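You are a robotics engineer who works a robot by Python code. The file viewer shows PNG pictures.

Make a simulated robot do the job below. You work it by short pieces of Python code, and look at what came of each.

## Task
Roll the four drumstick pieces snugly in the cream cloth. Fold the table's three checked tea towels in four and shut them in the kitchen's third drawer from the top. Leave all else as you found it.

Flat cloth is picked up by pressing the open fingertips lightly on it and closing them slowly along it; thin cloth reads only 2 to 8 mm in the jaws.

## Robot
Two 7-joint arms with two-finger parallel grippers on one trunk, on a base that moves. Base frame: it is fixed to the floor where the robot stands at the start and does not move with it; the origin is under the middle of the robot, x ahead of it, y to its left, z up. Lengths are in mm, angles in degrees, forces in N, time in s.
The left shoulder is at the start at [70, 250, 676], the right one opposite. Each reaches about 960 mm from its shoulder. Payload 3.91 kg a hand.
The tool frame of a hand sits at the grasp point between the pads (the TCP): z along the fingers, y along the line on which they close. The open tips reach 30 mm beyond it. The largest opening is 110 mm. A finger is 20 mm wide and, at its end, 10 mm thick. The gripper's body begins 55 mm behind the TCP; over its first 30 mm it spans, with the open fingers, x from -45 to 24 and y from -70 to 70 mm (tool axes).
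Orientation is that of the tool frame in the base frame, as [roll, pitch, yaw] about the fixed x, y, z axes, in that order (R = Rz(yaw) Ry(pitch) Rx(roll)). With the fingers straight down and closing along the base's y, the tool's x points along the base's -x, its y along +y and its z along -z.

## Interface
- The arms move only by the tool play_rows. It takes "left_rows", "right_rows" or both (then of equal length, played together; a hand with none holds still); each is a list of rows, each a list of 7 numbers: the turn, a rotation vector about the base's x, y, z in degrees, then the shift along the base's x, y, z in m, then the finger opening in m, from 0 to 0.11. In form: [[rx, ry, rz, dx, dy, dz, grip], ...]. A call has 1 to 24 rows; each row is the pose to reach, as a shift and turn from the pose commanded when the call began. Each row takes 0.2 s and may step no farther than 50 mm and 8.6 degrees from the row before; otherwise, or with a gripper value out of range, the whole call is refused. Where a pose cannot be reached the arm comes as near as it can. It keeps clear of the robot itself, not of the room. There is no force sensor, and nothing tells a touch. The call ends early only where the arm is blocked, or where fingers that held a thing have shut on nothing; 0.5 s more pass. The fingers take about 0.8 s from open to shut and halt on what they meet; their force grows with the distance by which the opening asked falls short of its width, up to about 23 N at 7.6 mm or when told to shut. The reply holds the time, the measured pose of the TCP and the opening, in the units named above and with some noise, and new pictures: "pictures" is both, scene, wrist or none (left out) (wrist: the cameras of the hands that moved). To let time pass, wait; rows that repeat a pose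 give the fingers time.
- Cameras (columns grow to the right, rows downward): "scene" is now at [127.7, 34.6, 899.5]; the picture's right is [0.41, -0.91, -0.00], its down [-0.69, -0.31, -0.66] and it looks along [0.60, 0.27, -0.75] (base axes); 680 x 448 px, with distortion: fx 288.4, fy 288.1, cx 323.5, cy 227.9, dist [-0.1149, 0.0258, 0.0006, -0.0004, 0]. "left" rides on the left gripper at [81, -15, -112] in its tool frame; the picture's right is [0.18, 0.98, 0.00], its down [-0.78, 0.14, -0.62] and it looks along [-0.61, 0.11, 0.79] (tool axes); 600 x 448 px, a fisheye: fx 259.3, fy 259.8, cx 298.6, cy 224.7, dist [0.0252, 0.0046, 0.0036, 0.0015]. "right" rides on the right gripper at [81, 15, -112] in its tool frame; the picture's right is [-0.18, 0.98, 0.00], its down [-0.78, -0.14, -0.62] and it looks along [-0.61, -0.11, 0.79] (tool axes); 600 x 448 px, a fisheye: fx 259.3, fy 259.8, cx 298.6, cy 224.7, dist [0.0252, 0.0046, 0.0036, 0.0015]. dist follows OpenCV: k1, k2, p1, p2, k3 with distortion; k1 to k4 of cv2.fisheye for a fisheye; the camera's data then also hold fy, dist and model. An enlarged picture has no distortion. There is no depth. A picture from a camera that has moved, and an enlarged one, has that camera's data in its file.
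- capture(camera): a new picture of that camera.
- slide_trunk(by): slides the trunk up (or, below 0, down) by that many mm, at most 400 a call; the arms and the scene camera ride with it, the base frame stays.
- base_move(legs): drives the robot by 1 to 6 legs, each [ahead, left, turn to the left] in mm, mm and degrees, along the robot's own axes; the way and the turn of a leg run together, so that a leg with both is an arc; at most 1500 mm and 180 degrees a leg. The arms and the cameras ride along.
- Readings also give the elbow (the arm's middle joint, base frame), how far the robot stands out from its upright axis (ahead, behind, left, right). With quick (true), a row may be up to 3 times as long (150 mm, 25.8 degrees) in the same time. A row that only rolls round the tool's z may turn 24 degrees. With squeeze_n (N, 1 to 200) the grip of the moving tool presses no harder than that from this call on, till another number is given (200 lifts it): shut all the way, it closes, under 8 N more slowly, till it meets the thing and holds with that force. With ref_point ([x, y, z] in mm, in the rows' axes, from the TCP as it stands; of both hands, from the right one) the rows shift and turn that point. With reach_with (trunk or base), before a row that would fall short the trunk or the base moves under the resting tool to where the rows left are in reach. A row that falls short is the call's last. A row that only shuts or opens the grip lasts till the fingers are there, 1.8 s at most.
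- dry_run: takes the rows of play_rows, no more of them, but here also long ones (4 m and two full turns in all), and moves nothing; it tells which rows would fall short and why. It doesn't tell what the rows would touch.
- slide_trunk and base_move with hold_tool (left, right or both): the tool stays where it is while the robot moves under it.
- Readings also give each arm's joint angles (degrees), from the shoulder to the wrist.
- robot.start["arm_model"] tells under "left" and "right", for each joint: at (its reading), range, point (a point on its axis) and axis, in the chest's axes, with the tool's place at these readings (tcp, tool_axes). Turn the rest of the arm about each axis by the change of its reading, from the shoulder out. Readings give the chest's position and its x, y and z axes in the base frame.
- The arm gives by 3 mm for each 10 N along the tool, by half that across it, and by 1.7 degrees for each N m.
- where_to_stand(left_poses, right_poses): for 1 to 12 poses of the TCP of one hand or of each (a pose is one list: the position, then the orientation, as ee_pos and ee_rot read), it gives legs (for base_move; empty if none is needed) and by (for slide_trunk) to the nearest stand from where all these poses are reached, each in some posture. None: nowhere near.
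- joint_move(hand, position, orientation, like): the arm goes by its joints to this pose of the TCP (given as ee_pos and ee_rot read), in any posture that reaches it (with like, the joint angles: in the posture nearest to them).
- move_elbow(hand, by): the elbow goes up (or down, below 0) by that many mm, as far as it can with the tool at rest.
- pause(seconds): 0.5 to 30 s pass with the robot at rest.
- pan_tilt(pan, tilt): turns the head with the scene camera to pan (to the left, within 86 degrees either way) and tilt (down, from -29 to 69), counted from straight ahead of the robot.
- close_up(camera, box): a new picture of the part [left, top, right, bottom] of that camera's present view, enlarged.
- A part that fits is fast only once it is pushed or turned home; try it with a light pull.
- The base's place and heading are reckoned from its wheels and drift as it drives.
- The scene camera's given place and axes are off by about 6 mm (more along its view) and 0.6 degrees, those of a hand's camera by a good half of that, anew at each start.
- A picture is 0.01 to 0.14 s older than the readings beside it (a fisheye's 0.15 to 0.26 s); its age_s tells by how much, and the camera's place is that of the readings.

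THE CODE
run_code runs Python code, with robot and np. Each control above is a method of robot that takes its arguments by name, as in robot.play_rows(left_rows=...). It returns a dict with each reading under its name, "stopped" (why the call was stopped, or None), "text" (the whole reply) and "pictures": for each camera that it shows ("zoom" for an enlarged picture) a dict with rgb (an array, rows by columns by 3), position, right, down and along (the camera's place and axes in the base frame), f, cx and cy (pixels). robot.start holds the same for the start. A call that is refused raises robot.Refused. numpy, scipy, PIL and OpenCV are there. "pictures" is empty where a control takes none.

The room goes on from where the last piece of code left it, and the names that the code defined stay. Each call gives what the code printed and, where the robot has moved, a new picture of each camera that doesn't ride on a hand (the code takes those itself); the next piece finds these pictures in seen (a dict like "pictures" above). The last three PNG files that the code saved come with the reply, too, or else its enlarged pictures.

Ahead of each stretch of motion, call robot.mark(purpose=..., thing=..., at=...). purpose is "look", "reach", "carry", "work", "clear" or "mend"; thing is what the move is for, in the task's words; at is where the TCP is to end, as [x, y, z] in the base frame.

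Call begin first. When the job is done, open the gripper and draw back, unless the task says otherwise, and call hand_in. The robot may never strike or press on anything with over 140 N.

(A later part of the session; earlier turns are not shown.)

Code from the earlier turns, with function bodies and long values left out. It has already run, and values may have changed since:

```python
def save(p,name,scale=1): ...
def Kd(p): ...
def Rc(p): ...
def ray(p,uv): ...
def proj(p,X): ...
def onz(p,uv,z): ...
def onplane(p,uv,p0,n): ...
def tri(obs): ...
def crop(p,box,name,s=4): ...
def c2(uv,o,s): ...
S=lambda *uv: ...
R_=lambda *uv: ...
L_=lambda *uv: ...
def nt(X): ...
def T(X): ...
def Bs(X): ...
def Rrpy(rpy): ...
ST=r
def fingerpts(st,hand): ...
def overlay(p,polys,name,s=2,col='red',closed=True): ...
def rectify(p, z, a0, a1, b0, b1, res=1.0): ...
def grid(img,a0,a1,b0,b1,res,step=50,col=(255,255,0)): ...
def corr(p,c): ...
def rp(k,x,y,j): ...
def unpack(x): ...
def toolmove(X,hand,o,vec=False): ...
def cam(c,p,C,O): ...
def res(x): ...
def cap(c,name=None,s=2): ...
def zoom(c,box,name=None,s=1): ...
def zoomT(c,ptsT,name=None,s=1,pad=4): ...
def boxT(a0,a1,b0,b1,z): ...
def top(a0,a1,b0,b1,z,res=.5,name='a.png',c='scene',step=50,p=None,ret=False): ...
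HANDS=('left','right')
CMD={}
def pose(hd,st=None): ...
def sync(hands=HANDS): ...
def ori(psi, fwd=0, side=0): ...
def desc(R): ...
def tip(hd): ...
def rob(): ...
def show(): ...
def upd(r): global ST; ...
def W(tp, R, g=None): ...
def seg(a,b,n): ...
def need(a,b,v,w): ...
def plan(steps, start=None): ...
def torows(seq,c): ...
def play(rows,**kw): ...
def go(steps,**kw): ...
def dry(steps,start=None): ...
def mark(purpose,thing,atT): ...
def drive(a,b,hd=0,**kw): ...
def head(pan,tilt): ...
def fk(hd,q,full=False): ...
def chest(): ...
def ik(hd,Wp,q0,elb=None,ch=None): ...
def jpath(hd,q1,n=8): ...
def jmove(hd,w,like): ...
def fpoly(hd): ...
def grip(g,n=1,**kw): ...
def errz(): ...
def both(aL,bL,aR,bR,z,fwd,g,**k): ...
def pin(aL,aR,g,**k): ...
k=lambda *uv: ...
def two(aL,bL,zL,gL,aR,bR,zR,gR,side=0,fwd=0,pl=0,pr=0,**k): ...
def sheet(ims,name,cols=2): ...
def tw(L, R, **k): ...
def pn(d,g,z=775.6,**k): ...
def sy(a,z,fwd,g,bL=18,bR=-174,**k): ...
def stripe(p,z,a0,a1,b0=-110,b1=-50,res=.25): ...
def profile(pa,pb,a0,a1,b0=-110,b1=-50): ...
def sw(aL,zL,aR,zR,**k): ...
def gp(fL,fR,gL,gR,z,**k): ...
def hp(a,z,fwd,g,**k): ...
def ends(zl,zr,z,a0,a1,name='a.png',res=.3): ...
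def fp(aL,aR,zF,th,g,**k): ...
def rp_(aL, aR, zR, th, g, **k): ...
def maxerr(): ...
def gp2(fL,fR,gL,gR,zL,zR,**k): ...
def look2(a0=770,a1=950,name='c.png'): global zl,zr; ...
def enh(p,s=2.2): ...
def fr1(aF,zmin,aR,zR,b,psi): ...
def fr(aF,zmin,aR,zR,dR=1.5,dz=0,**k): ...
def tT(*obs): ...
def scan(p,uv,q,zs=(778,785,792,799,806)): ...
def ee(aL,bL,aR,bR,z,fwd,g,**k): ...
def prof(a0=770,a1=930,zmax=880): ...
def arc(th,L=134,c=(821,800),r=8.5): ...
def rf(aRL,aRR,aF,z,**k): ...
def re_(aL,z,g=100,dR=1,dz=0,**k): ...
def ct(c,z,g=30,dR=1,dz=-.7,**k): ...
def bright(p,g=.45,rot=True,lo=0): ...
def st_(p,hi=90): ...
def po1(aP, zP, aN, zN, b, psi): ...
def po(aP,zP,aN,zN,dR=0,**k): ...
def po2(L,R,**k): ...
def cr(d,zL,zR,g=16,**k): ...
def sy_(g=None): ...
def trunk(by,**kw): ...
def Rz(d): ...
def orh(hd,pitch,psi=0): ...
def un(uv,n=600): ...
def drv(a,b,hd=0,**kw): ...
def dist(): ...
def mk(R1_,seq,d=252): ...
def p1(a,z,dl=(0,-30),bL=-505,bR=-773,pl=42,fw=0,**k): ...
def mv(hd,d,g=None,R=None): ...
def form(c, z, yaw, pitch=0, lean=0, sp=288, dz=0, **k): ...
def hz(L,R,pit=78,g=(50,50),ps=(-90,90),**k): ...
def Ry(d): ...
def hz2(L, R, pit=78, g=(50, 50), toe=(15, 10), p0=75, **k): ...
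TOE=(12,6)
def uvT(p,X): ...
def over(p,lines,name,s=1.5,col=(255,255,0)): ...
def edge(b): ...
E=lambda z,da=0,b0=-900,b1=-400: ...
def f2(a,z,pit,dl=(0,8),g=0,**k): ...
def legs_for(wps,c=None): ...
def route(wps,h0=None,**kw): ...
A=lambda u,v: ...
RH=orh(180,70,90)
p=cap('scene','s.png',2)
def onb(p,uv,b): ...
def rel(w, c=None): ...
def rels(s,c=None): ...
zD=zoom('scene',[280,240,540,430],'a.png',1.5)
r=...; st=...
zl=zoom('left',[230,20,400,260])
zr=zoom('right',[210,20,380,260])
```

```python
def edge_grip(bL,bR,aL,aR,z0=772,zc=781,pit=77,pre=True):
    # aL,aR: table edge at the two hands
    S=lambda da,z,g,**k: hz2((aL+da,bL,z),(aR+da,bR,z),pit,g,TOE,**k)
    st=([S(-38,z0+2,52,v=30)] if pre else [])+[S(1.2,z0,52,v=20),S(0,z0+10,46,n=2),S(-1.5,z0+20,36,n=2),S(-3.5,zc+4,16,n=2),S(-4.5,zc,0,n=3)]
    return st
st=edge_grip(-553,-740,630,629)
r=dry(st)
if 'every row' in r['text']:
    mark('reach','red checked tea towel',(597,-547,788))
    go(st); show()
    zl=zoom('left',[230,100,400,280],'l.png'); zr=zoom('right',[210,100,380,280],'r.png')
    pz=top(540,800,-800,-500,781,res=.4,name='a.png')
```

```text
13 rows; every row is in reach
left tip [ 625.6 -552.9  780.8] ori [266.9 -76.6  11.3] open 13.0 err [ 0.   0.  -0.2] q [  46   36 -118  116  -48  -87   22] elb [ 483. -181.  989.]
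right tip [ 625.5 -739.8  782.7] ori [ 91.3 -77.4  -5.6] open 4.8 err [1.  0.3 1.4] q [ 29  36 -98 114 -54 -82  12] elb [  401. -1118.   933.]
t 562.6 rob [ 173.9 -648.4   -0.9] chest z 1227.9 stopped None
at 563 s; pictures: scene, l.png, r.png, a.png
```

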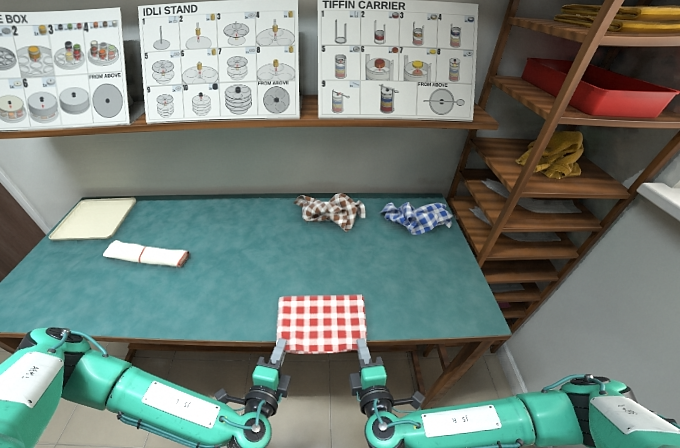

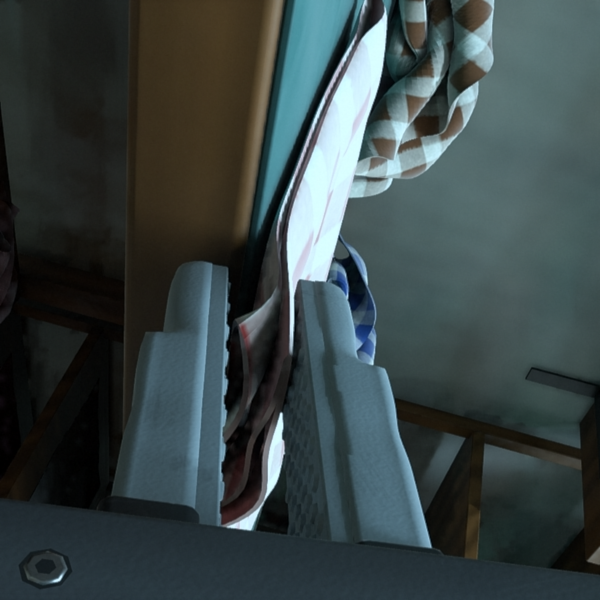

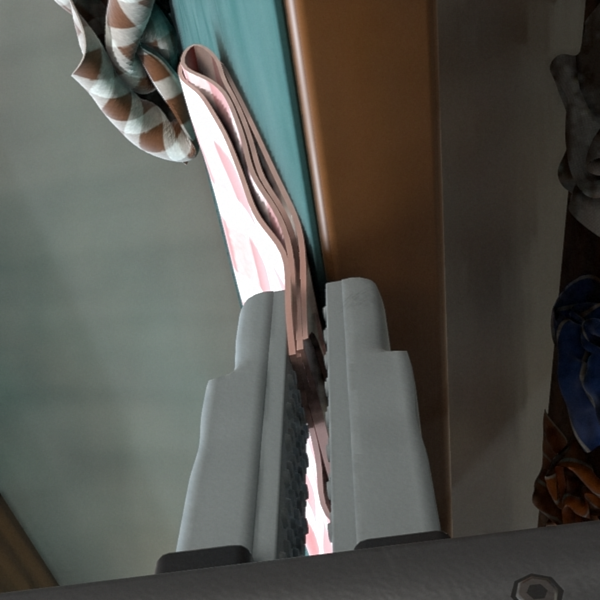

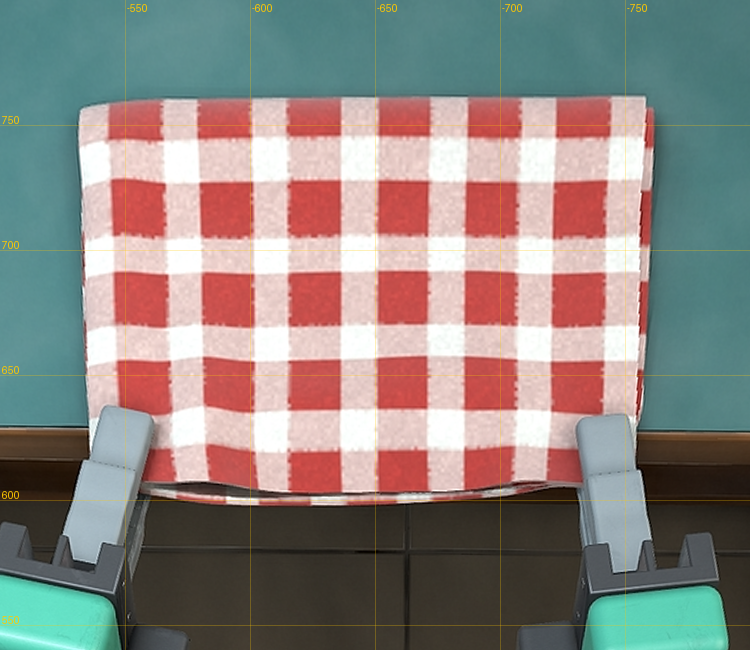

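```python
mark('mend','red checked tea towel',(597,-547,792))
Rl=CMD['left'][1]
go([dict(left=W((625.5,-553,788),Rl,26),n=2),dict(left=W((623.5,-553,795),Rl,28),n=2),dict(left=W((623.5,-553,789),Rl,14),n=2),dict(left=W((623.5,-553,785),Rl,0),n=3)]); show()
zl=zoom('left',[230,100,400,280],'l.png')
```

```text
left tip [ 623.5 -552.2  785.7] ori [266.9 -76.7  11.4] open 5.2 err [-0.1  0.7  0.6] q [  46   36 -118  117  -48  -87   22] elb [ 483. -180.  991.]
right tip [ 625.6 -739.8  782.8] ori [ 91.2 -77.5  -5.6] open 4.8 err [1.  0.3 1.4] q [ 29  36 -98 114 -54 -82  12] elb [  401. -1118.   933.]
t 564.5 rob [ 173.8 -648.3   -0.9] chest z 1227.6 stopped None
at 565 s; pictures: scene, l.png
```

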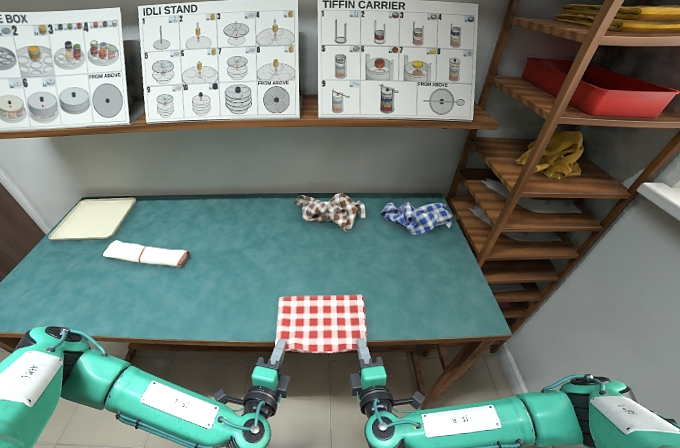

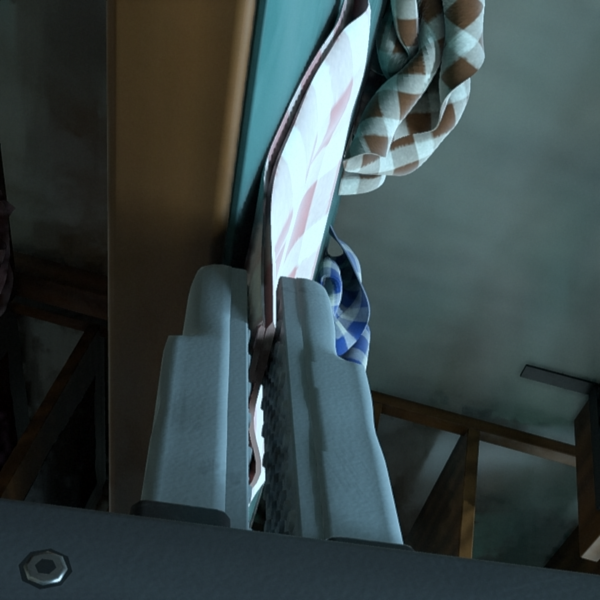

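```python
BL,BR=-552.5,-740.5
lift=[f2(632,830,62,(-1,2),v=25,w=8.4),f2(650,890,45,(0,2),w=8.4),f2(660,935,35,(0,2),w=8.4)]
r=dry(lift)
if 'every row' in r['text']:
    mark('carry','red checked tea towel',(-290,-110,600))
    go(lift); show()
    p=zoom('scene',[240,220,410,360],'s.png'); pl=cap('left','l.png',1.5); pr=cap('right','r.png',1.5)
```

```text
8 rows; every row is in reach
left tip [ 660.2 -552.6  936.3] ori [266.9 -34.7  11.6] open 5.2 err [ 0.2 -0.  -0.7] q [ 74  44 -96 136  34 -78   2] elb [ 539. -139. 1143.]
right tip [ 660.6 -741.   933.7] ori [ 91.8 -35.1  -5.9] open 4.5 err [ 0.5 -0.6 -1.4] q [ 50  36 -71 134  27 -96 -13] elb [  499. -1120.  1017.]
t 567.5 rob [ 173.8 -648.3   -0.9] chest z 1228.0 stopped None
at 569 s; pictures: scene, s.png, l.png, r.png
```

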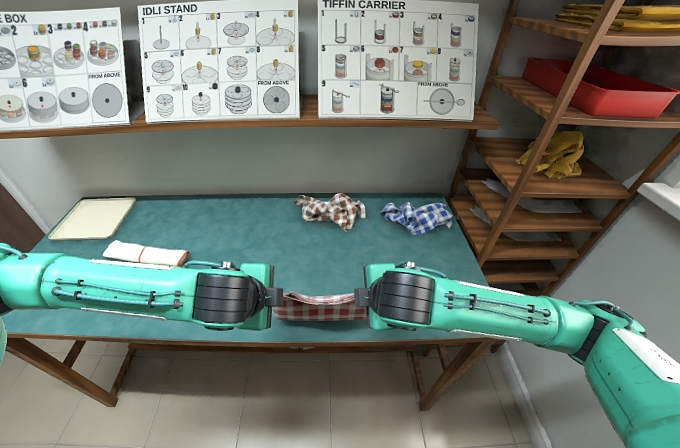

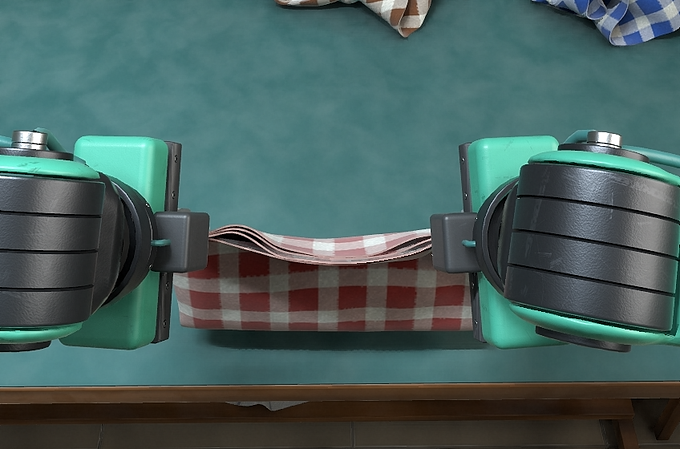

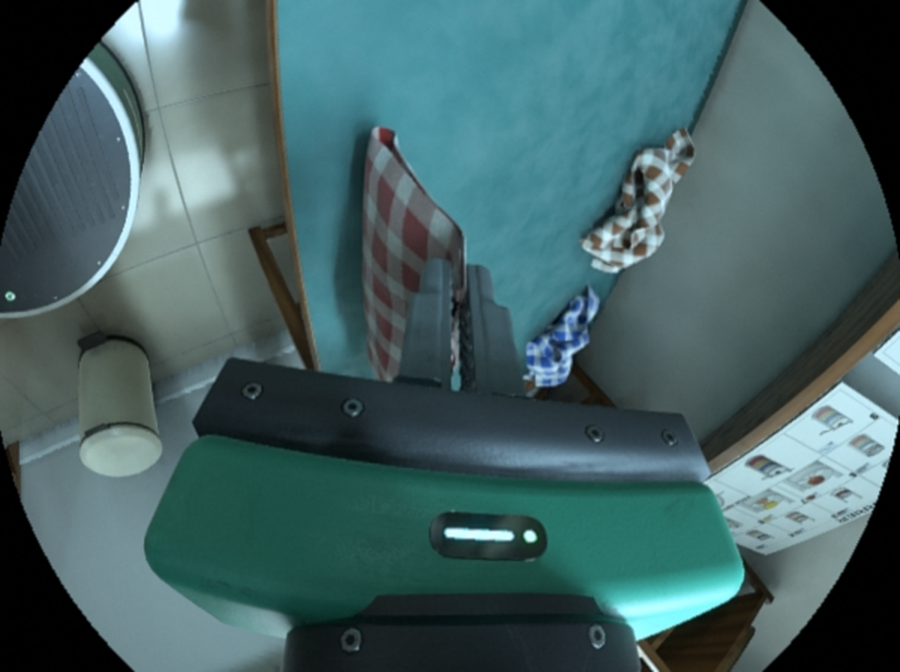

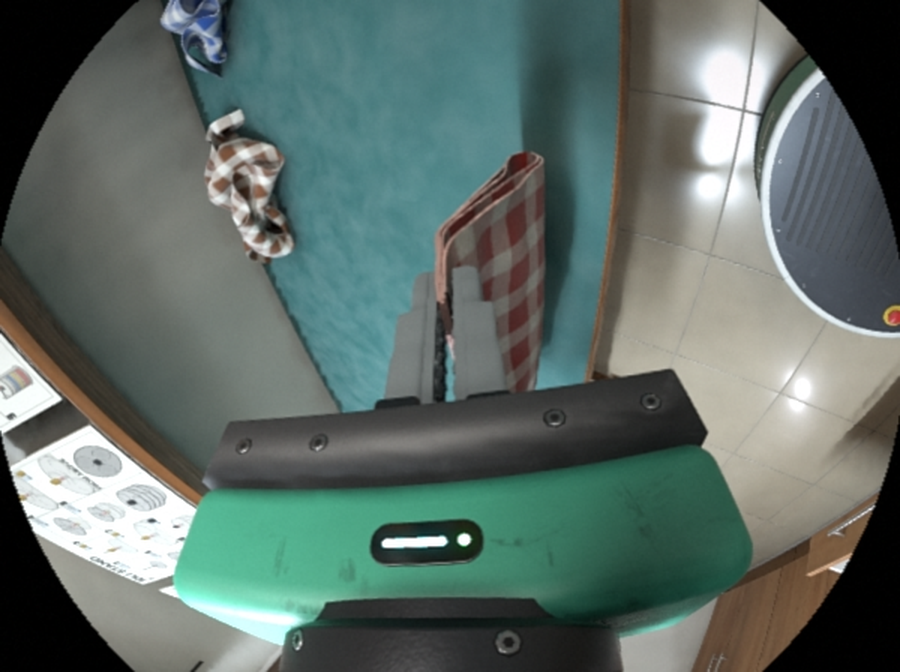

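```python
TRIP=[(135,-520,65),(195,-310,130),(215,-16,180)]
route(TRIP,h0=0); show()
p=cap('scene','s.png',2)
```

```text
left tip [-263.1 -104.5  936.2] ori [ 86.2  34.5 -12.1] open 5.2 err [0. 0. 0.] q [ 74  44 -96 136  34 -78   2] elb [-147. -519. 1143.]
right tip [-261.    83.8  933.7] ori [271.   35.    5.4] open 4.4 err [0. 0. 0.] q [ 51  36 -72 134  28 -96 -12] elb [ -98.  462. 1020.]
t 579.5 rob [223.  -13.6 179. ] chest z 1227.5 stopped None
at 579 s; pictures: scene, s.png
```

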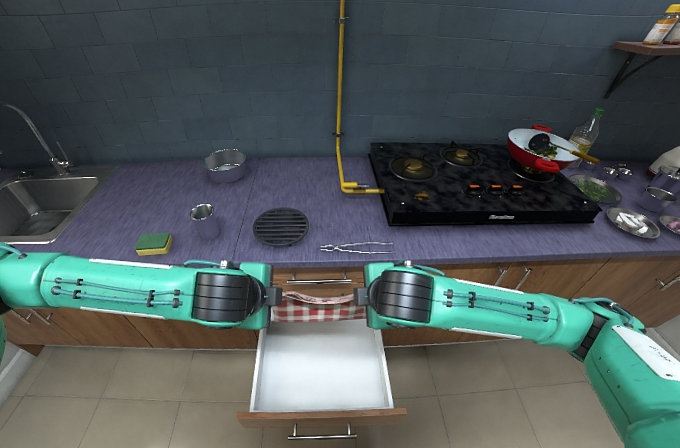

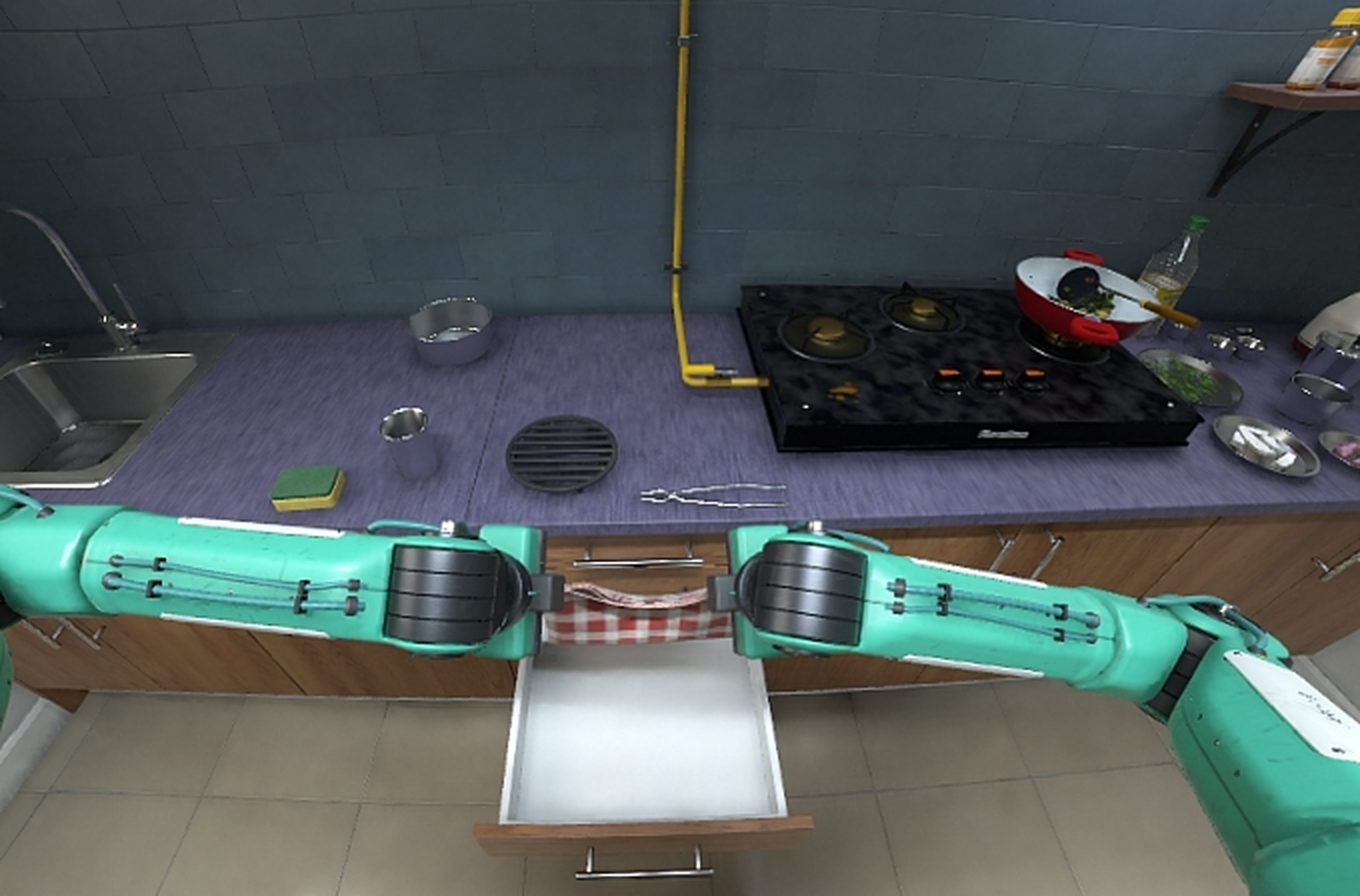

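```python
pH=p
trunk(-310); show()
p=cap('scene','s.png',2); pl=cap('left','l.png',1.5); pr=cap('right','r.png',1.5)
def box_lines(af=-138,b0=-219,b1=187,zf=434,zt=498,aback=-495):
    L=[]
    for b in (b0,b1):
        for z in (zf,zt): L.append([(a,b,z) for a in np.arange(aback,af-14,15)])
    L.append([(af-14,b,zf) for b in np.arange(b0,b1,15)])
    L.append([(af,b,529) for b in np.arange(-261,229,15)])
    L.append([(-457,b,597) for b in np.arange(-116,84,20)])
    return L
over(pl,box_lines(),'l.png',1.8,(255,0,0)); over(pr,box_lines(),'r.png',1.8,(255,0,0)); over(p,box_lines(),'s.png',2,(255,0,0))
```

```text
left tip [-263.  -103.9  627.6] ori [ 86.2  34.5 -12.1] open 5.2 err [0. 0. 0.] q [ 74  44 -95 136  34 -78   2] elb [-147. -519.  833.]
right tip [-261.2   84.5  624.5] ori [271.   35.    5.5] open 4.4 err [0. 0. 0.] q [ 51  36 -71 134  28 -96 -12] elb [-98. 462. 711.]
t 583.6 rob [222.9 -13.6 179. ] chest z 917.5 stopped None
at 584 s; pictures: scene, l.png, r.png, s.png
```

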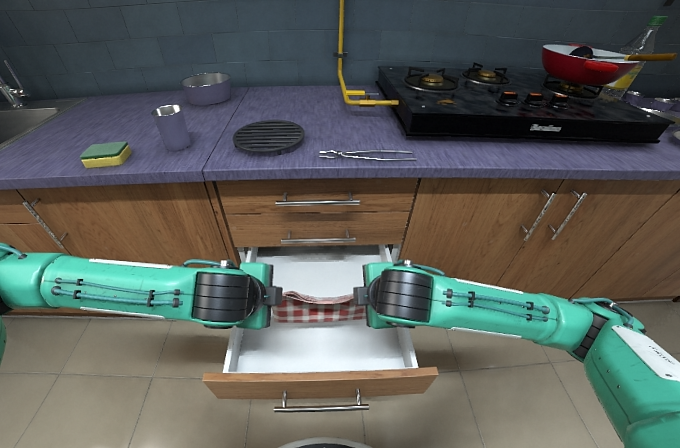

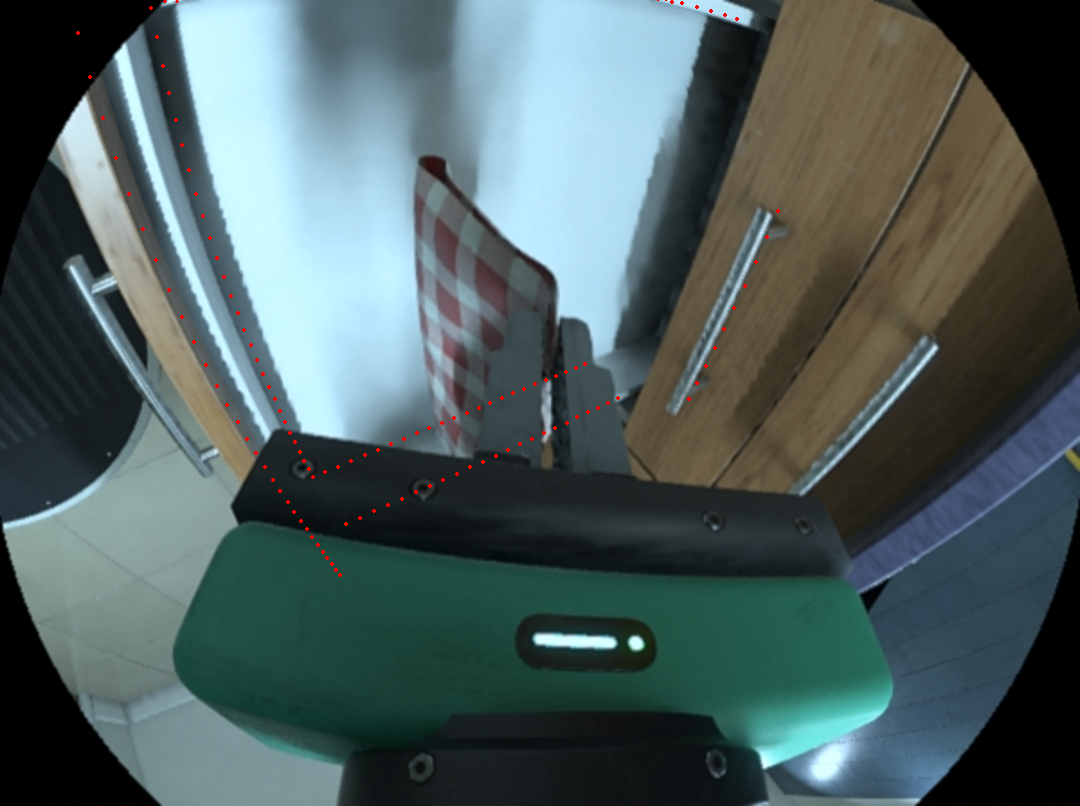

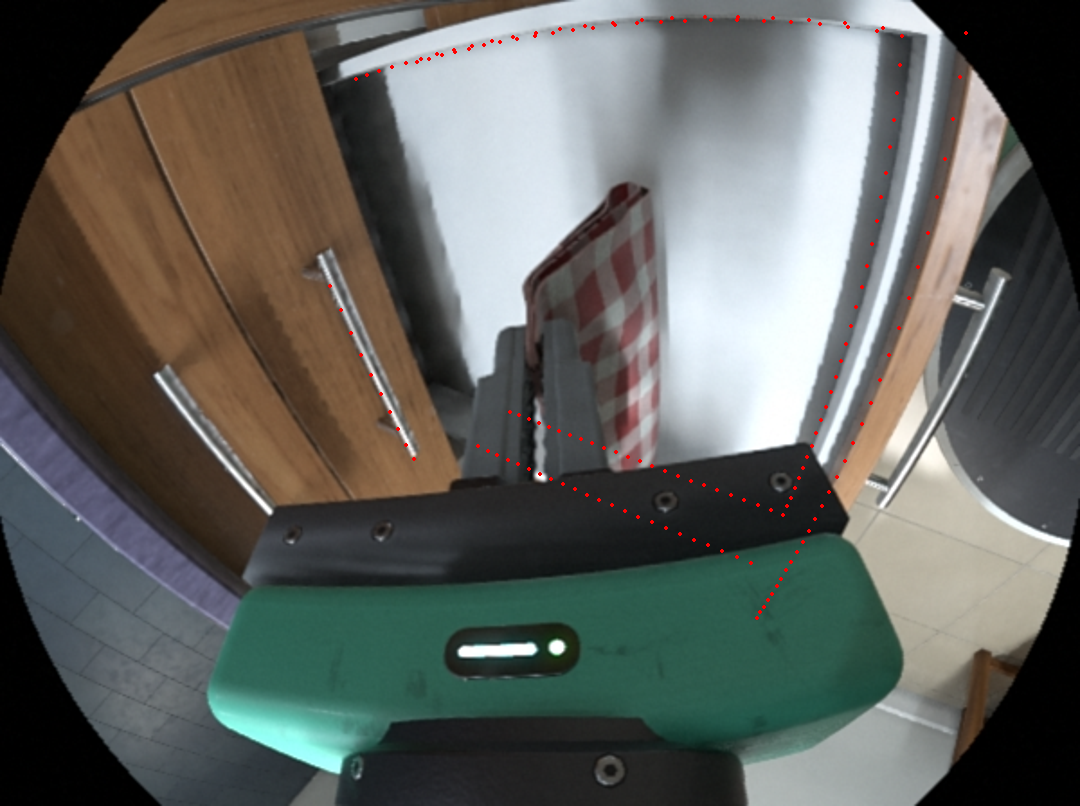

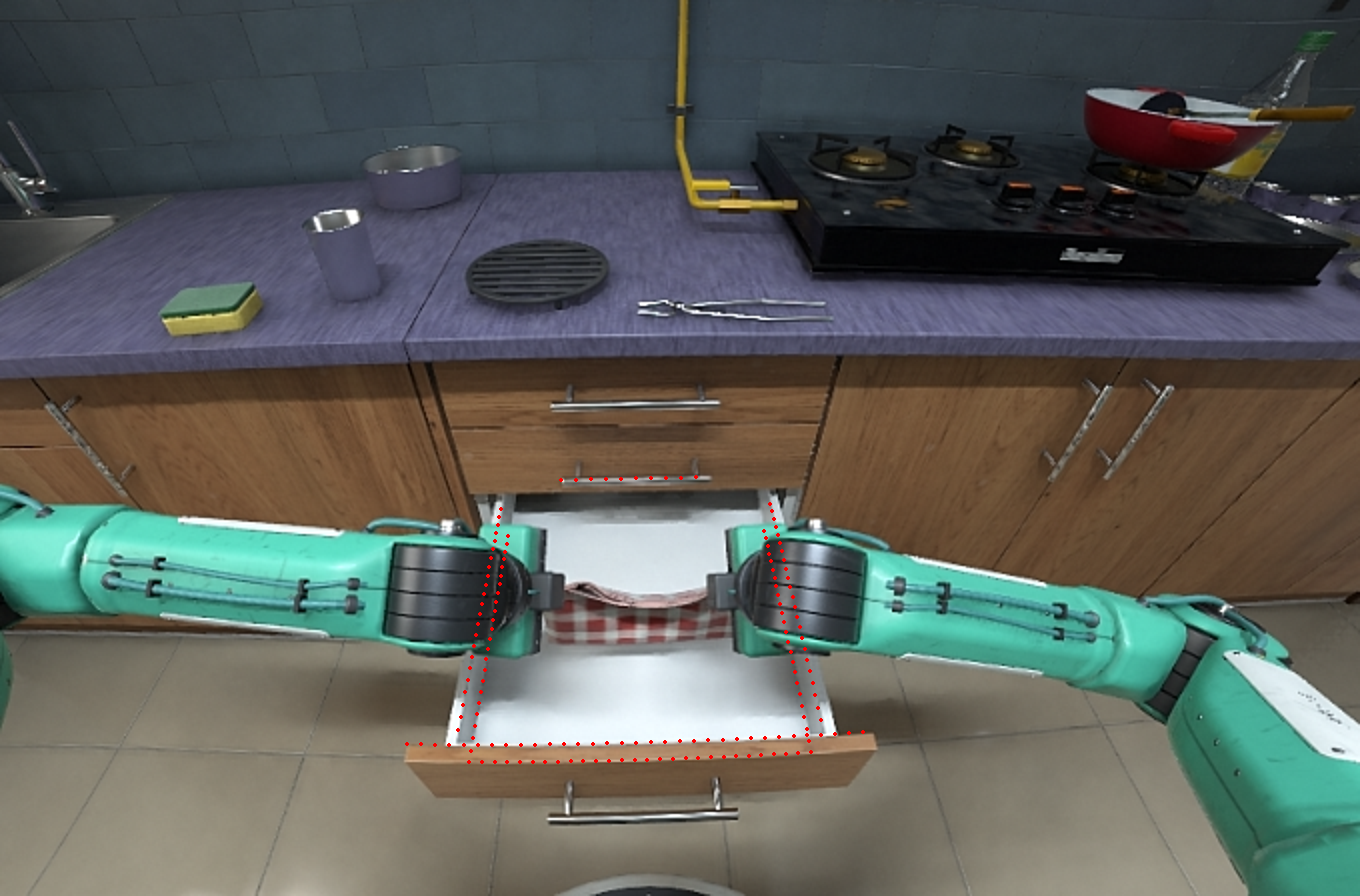

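```python
z1=zoom('scene',[205,320,285,390],'a.png'); z2=zoom('scene',[370,315,450,385],'b.png')
z3=zoom('right',[470,0,560,90],'c.png')
```

```text
at 584 s; pictures: a.png, b.png, c.png
```

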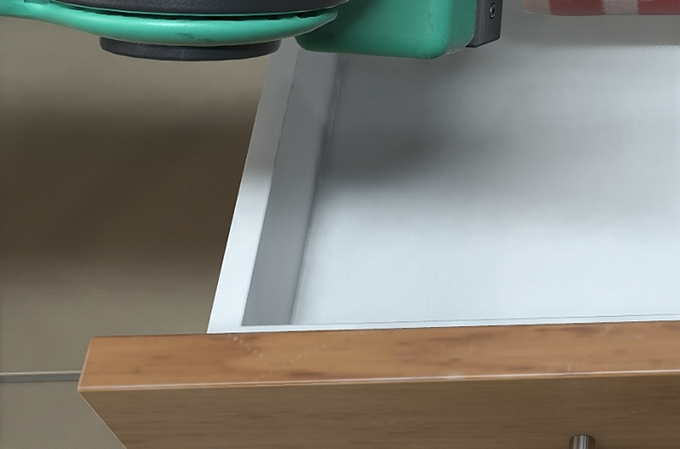

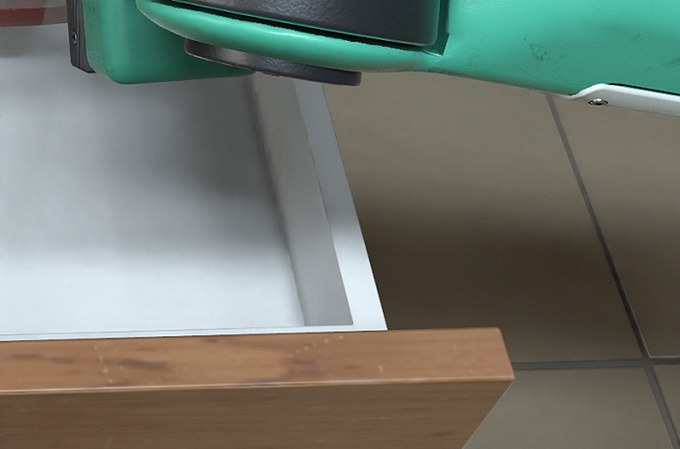

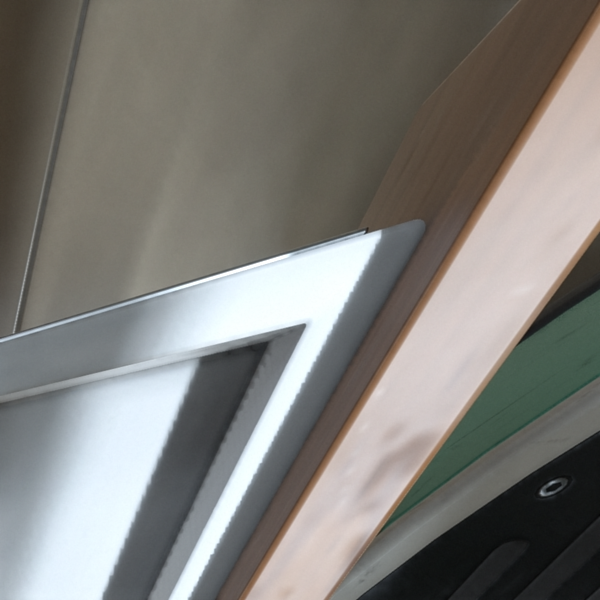

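```python
c,e=tT((z2,(354,324)),(z3,(305,324))); print('top inner corner',c,e)
zt=c[2]
cl=T(onz(z1,[(241,325)],zt))[0]; cr=T(onz(z2,[(354,324)],zt))[0]; print(cl.round(1),cr.round(1))
for zf in (420,425,430,435,440):
    l=T(onz(z1,[(291,322),(320,170)],zf)); r_=T(onz(z2,[(305,324),(280,205)],zf)); print(zf,l[:,1].round(1),r_[:,1].round(1),(r_[0,1]-l[0,1]).round(1),'vs',(cr[1]-cl[1]).round(1))
print('panel',T(onz(z1,[(93,337)],529)).round(1),T(onz(z2,[(498,327)],529)).round(1))
```

```text
top inner corner [-147.1  187.4  502.8] [1.0, 1.0]
[-147.8 -215.9  502.8] [-146.6  188.3  502.8]
420 [-221.4 -221.2] [194.5 195.6] 415.9 vs 404.2
425 [-220.  -219.8] [193.  194.1] 413.0 vs 404.2
430 [-218.6 -218.4] [191.6 192.7] 410.2 vs 404.2
435 [-217.2 -217. ] [190.1 191.2] 407.3 vs 404.2
440 [-215.8 -215.6] [188.6 189.7] 404.4 vs 404.2
panel [[-135.9 -258.   529. ]] [[-134.7  230.4  529. ]]
at 584 s; pictures: none, as the robot has not moved
```

```python
Z180=Rz(180)
def fd(a,z,pit,g=0,bc=-14,sp=188,dl=(0,1),**k):
    s=hz2((-a,-bc+sp/2,z+dl[1]),(-a+dl[0],-bc-sp/2,z),pit,g,TOE,**k)
    return {h:((Z180@v[0],Z180@v[1],v[2]) if h in HANDS else v) for h,v in s.items()}
def laypath(zf,a0=-410,**k):
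    return [fd(a0+25,zf+170,38,v=35,**k),fd(a0,zf+146,38,v=22,**k),fd(a0+12,zf+133,37,v=15,**k),fd(a0+42,zf+123,36,v=20,**k),fd(a0+77,zf+96,34,v=24,**k),fd(a0+107,zf+56,32,v=24,**k),fd(a0+122,zf+24,30,v=20,**k)]
st=laypath(439)
print({h:(st[0][h][0]+30*st[0][h][1][:,2]).round() for h in HANDS})
r=dry(st)
if 'every row' in r['text']:
    mark('carry','red checked tea towel',(-273,-112,488))
    go(st); show()
    pl=cap('left','l.png',1.5); pr=cap('right','r.png',1.5); p=zoom('scene',[200,230,460,400],'s.png',1.4)
```

```text
{'left': array([-385., -108.,  610.]), 'right': array([-385.,   80.,  609.])}
17 rows; every row is in reach
left tip [-288.5 -109.   463.9] ori [ 86.8  29.9 -11.5] open 5.2 err [-0.4 -0.9 -0.1] q [  61   41 -101  117   23  -63    0] elb [-129. -504.  761.]
right tip [-287.6   79.9  463.3] ori [271.4  30.3   5.8] open 4.4 err [ 0.6 -0.1  0.2] q [ 41  35 -77 115  19 -77 -16] elb [-59. 454. 663.]
t 588.3 rob [222.9 -13.6 179. ] chest z 918.0 stopped None
at 588 s; pictures: scene, l.png, r.png, s.png
```

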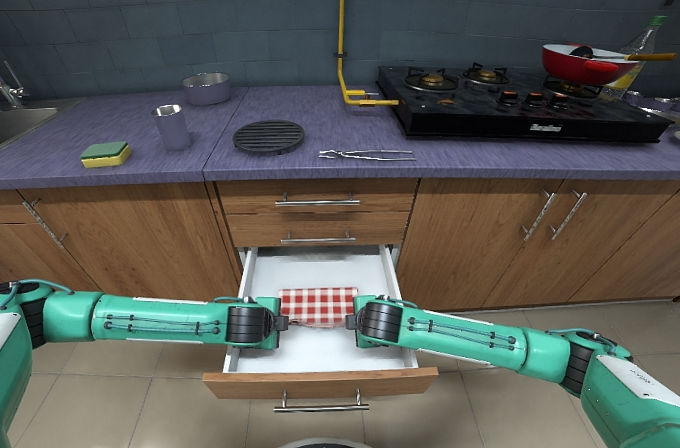

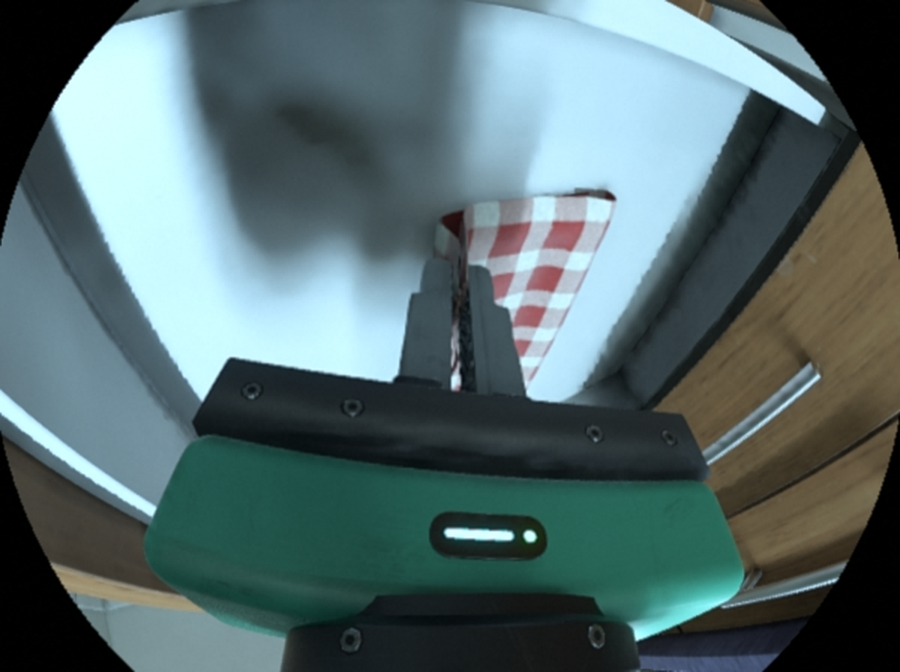

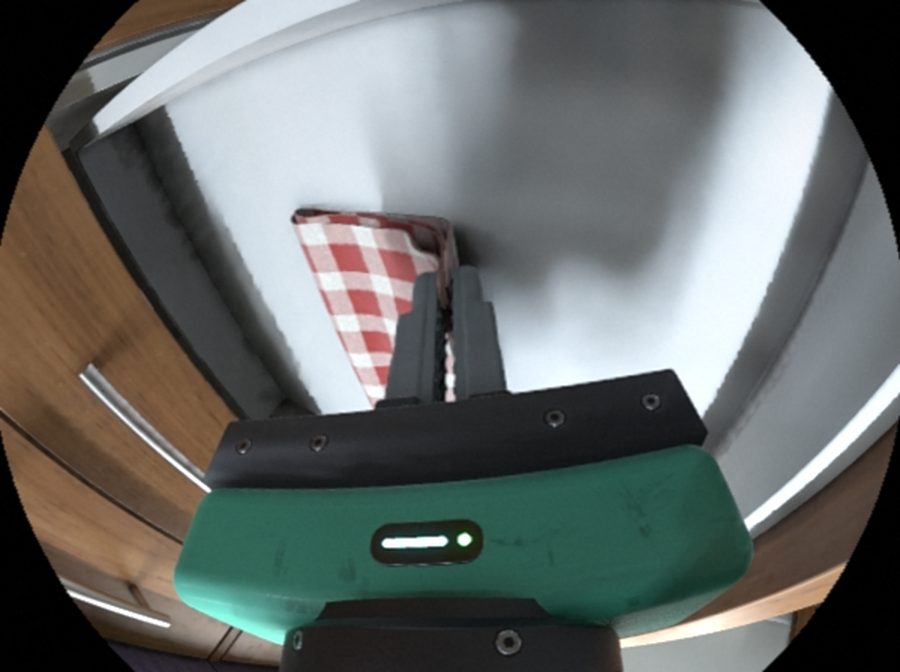

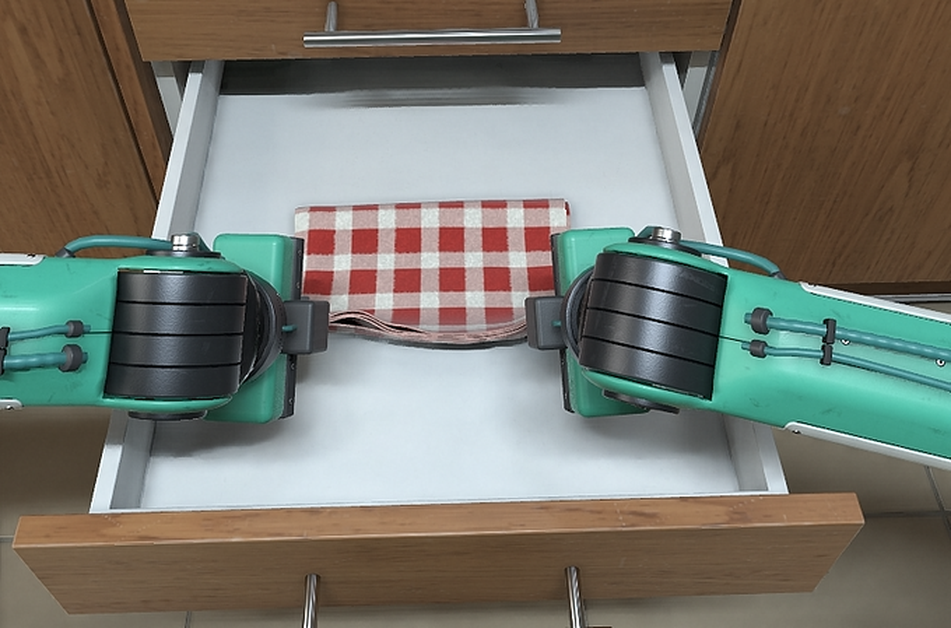

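```python
print(tT((p,(296/1.4,208/1.4)),(pl,A(615,198))),tT((p,(567/1.4,201/1.4)),(pr,A(294,219))))
def release_dr(zf,a0=-410,**k):
    return [fd(a0+143,zf+30,30,24,v=14,**k),fd(a0+152,zf+70,32,30,v=25,**k),fd(a0+140,zf+165,42,36,v=40,**k)]
st0=[fd(-284,457,31,v=10)]
r=dry(st0+release_dr(439))
if 'every row' in r['text']:
    go(st0)
    mark('clear','red checked tea towel',(-250,-112,626))
    grip(dict(left=18,right=18)); print(ST['left_opening'],ST['right_opening'])
    if min(ST['left_opening'],ST['right_opening'])>14: go(release_dr(439)); show()
    pl=cap('left','l.png',1.5); pr=cap('right','r.png',1.5); p=zoom('scene',[200,230,460,400],'s.png',1.4)
```

```text
(array([-399.9, -129.3,  448.4]), [0.7, 0.7]) (array([-400.6,   96.3,  447.9]), [1.0, 1.0])
8 rows; every row is in reach
18.1 18.5
left tip [-270.7 -108.1  604.8] ori [ 86.7  41.8 -11.8] open 37.2 err [-0.6 -0.2 -0.2] q [ 68  44 -97 135  20 -78   3] elb [-135. -521.  804.]
right tip [-270.1   79.4  604.1] ori [271.4  41.8   5.7] open 34.5 err [-0.1 -0.6  0.2] q [ 47  36 -74 133  15 -92 -13] elb [-82. 462. 693.]
t 592.2 rob [222.9 -13.6 179. ] chest z 918.2 stopped None
at 592 s; pictures: scene, l.png, r.png, s.png
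```

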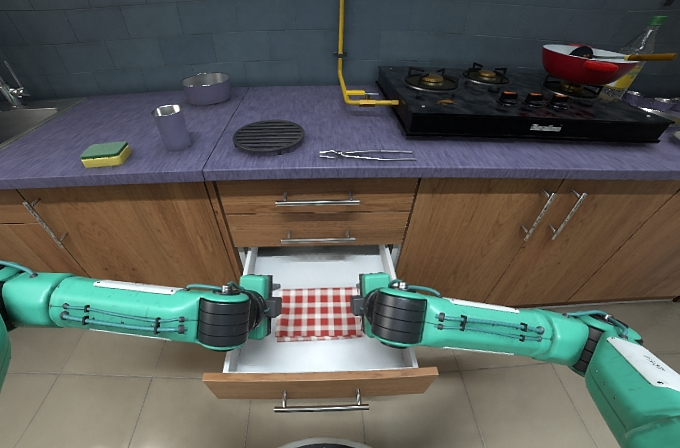

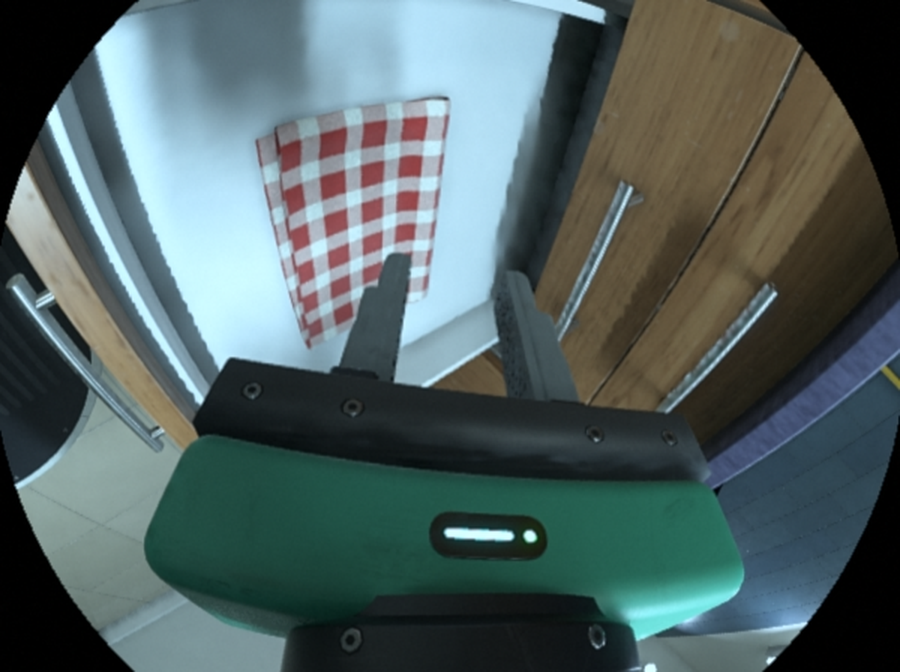

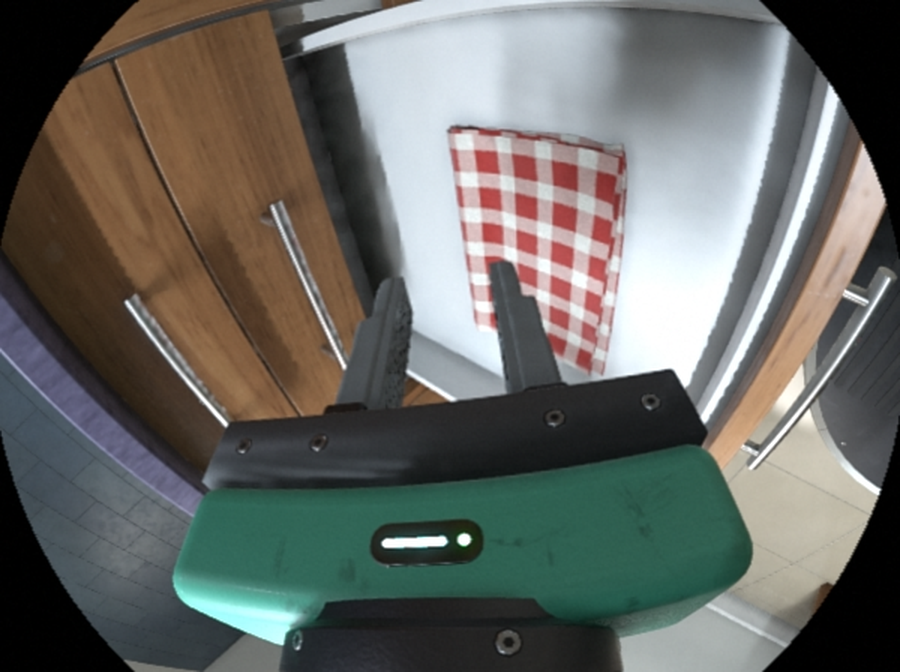

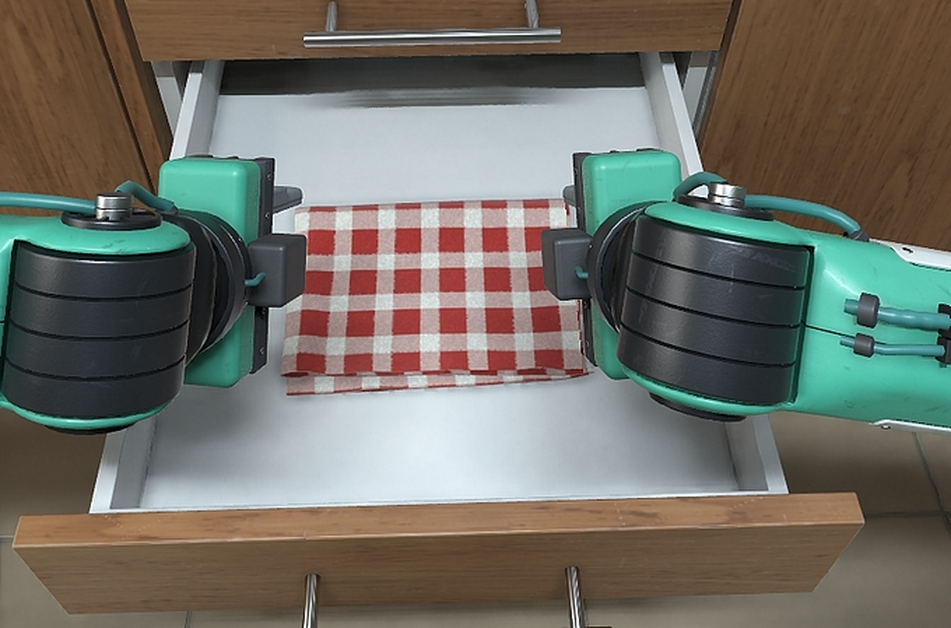

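```python
pz=top(-440,-200,-170,140,446,res=.4,name='c.png')
mark('reach','brown checked tea towel',(745,-580,935))
trunk(310)
BACK=[(195,-330,130),(135,-560,60),(260,-690,0)]
route(BACK,h0=180); show()
p=cap('scene','s.png',2)
zb=zoomT('scene',boxT(1000,1240,-830,-530,800),'a.png',1.5)
```

```text
left tip [ 760.4 -585.4  914.7] ori [268.5 -42.1  10.1] open 37.2 err [0. 0. 0.] q [ 68  44 -98 135  20 -78   3] elb [ 608. -179. 1115.]
right tip [ 767.2 -773.3  914.2] ori [ 93.2 -41.6  -7.3] open 34.5 err [0. 0. 0.] q [ 47  36 -74 133  15 -92 -13] elb [  595. -1164.  1003.]
t 604.9 rob [ 267.9 -700.3    1. ] chest z 1227.1 stopped None
at 605 s; pictures: scene, c.png, s.png, a.png
```

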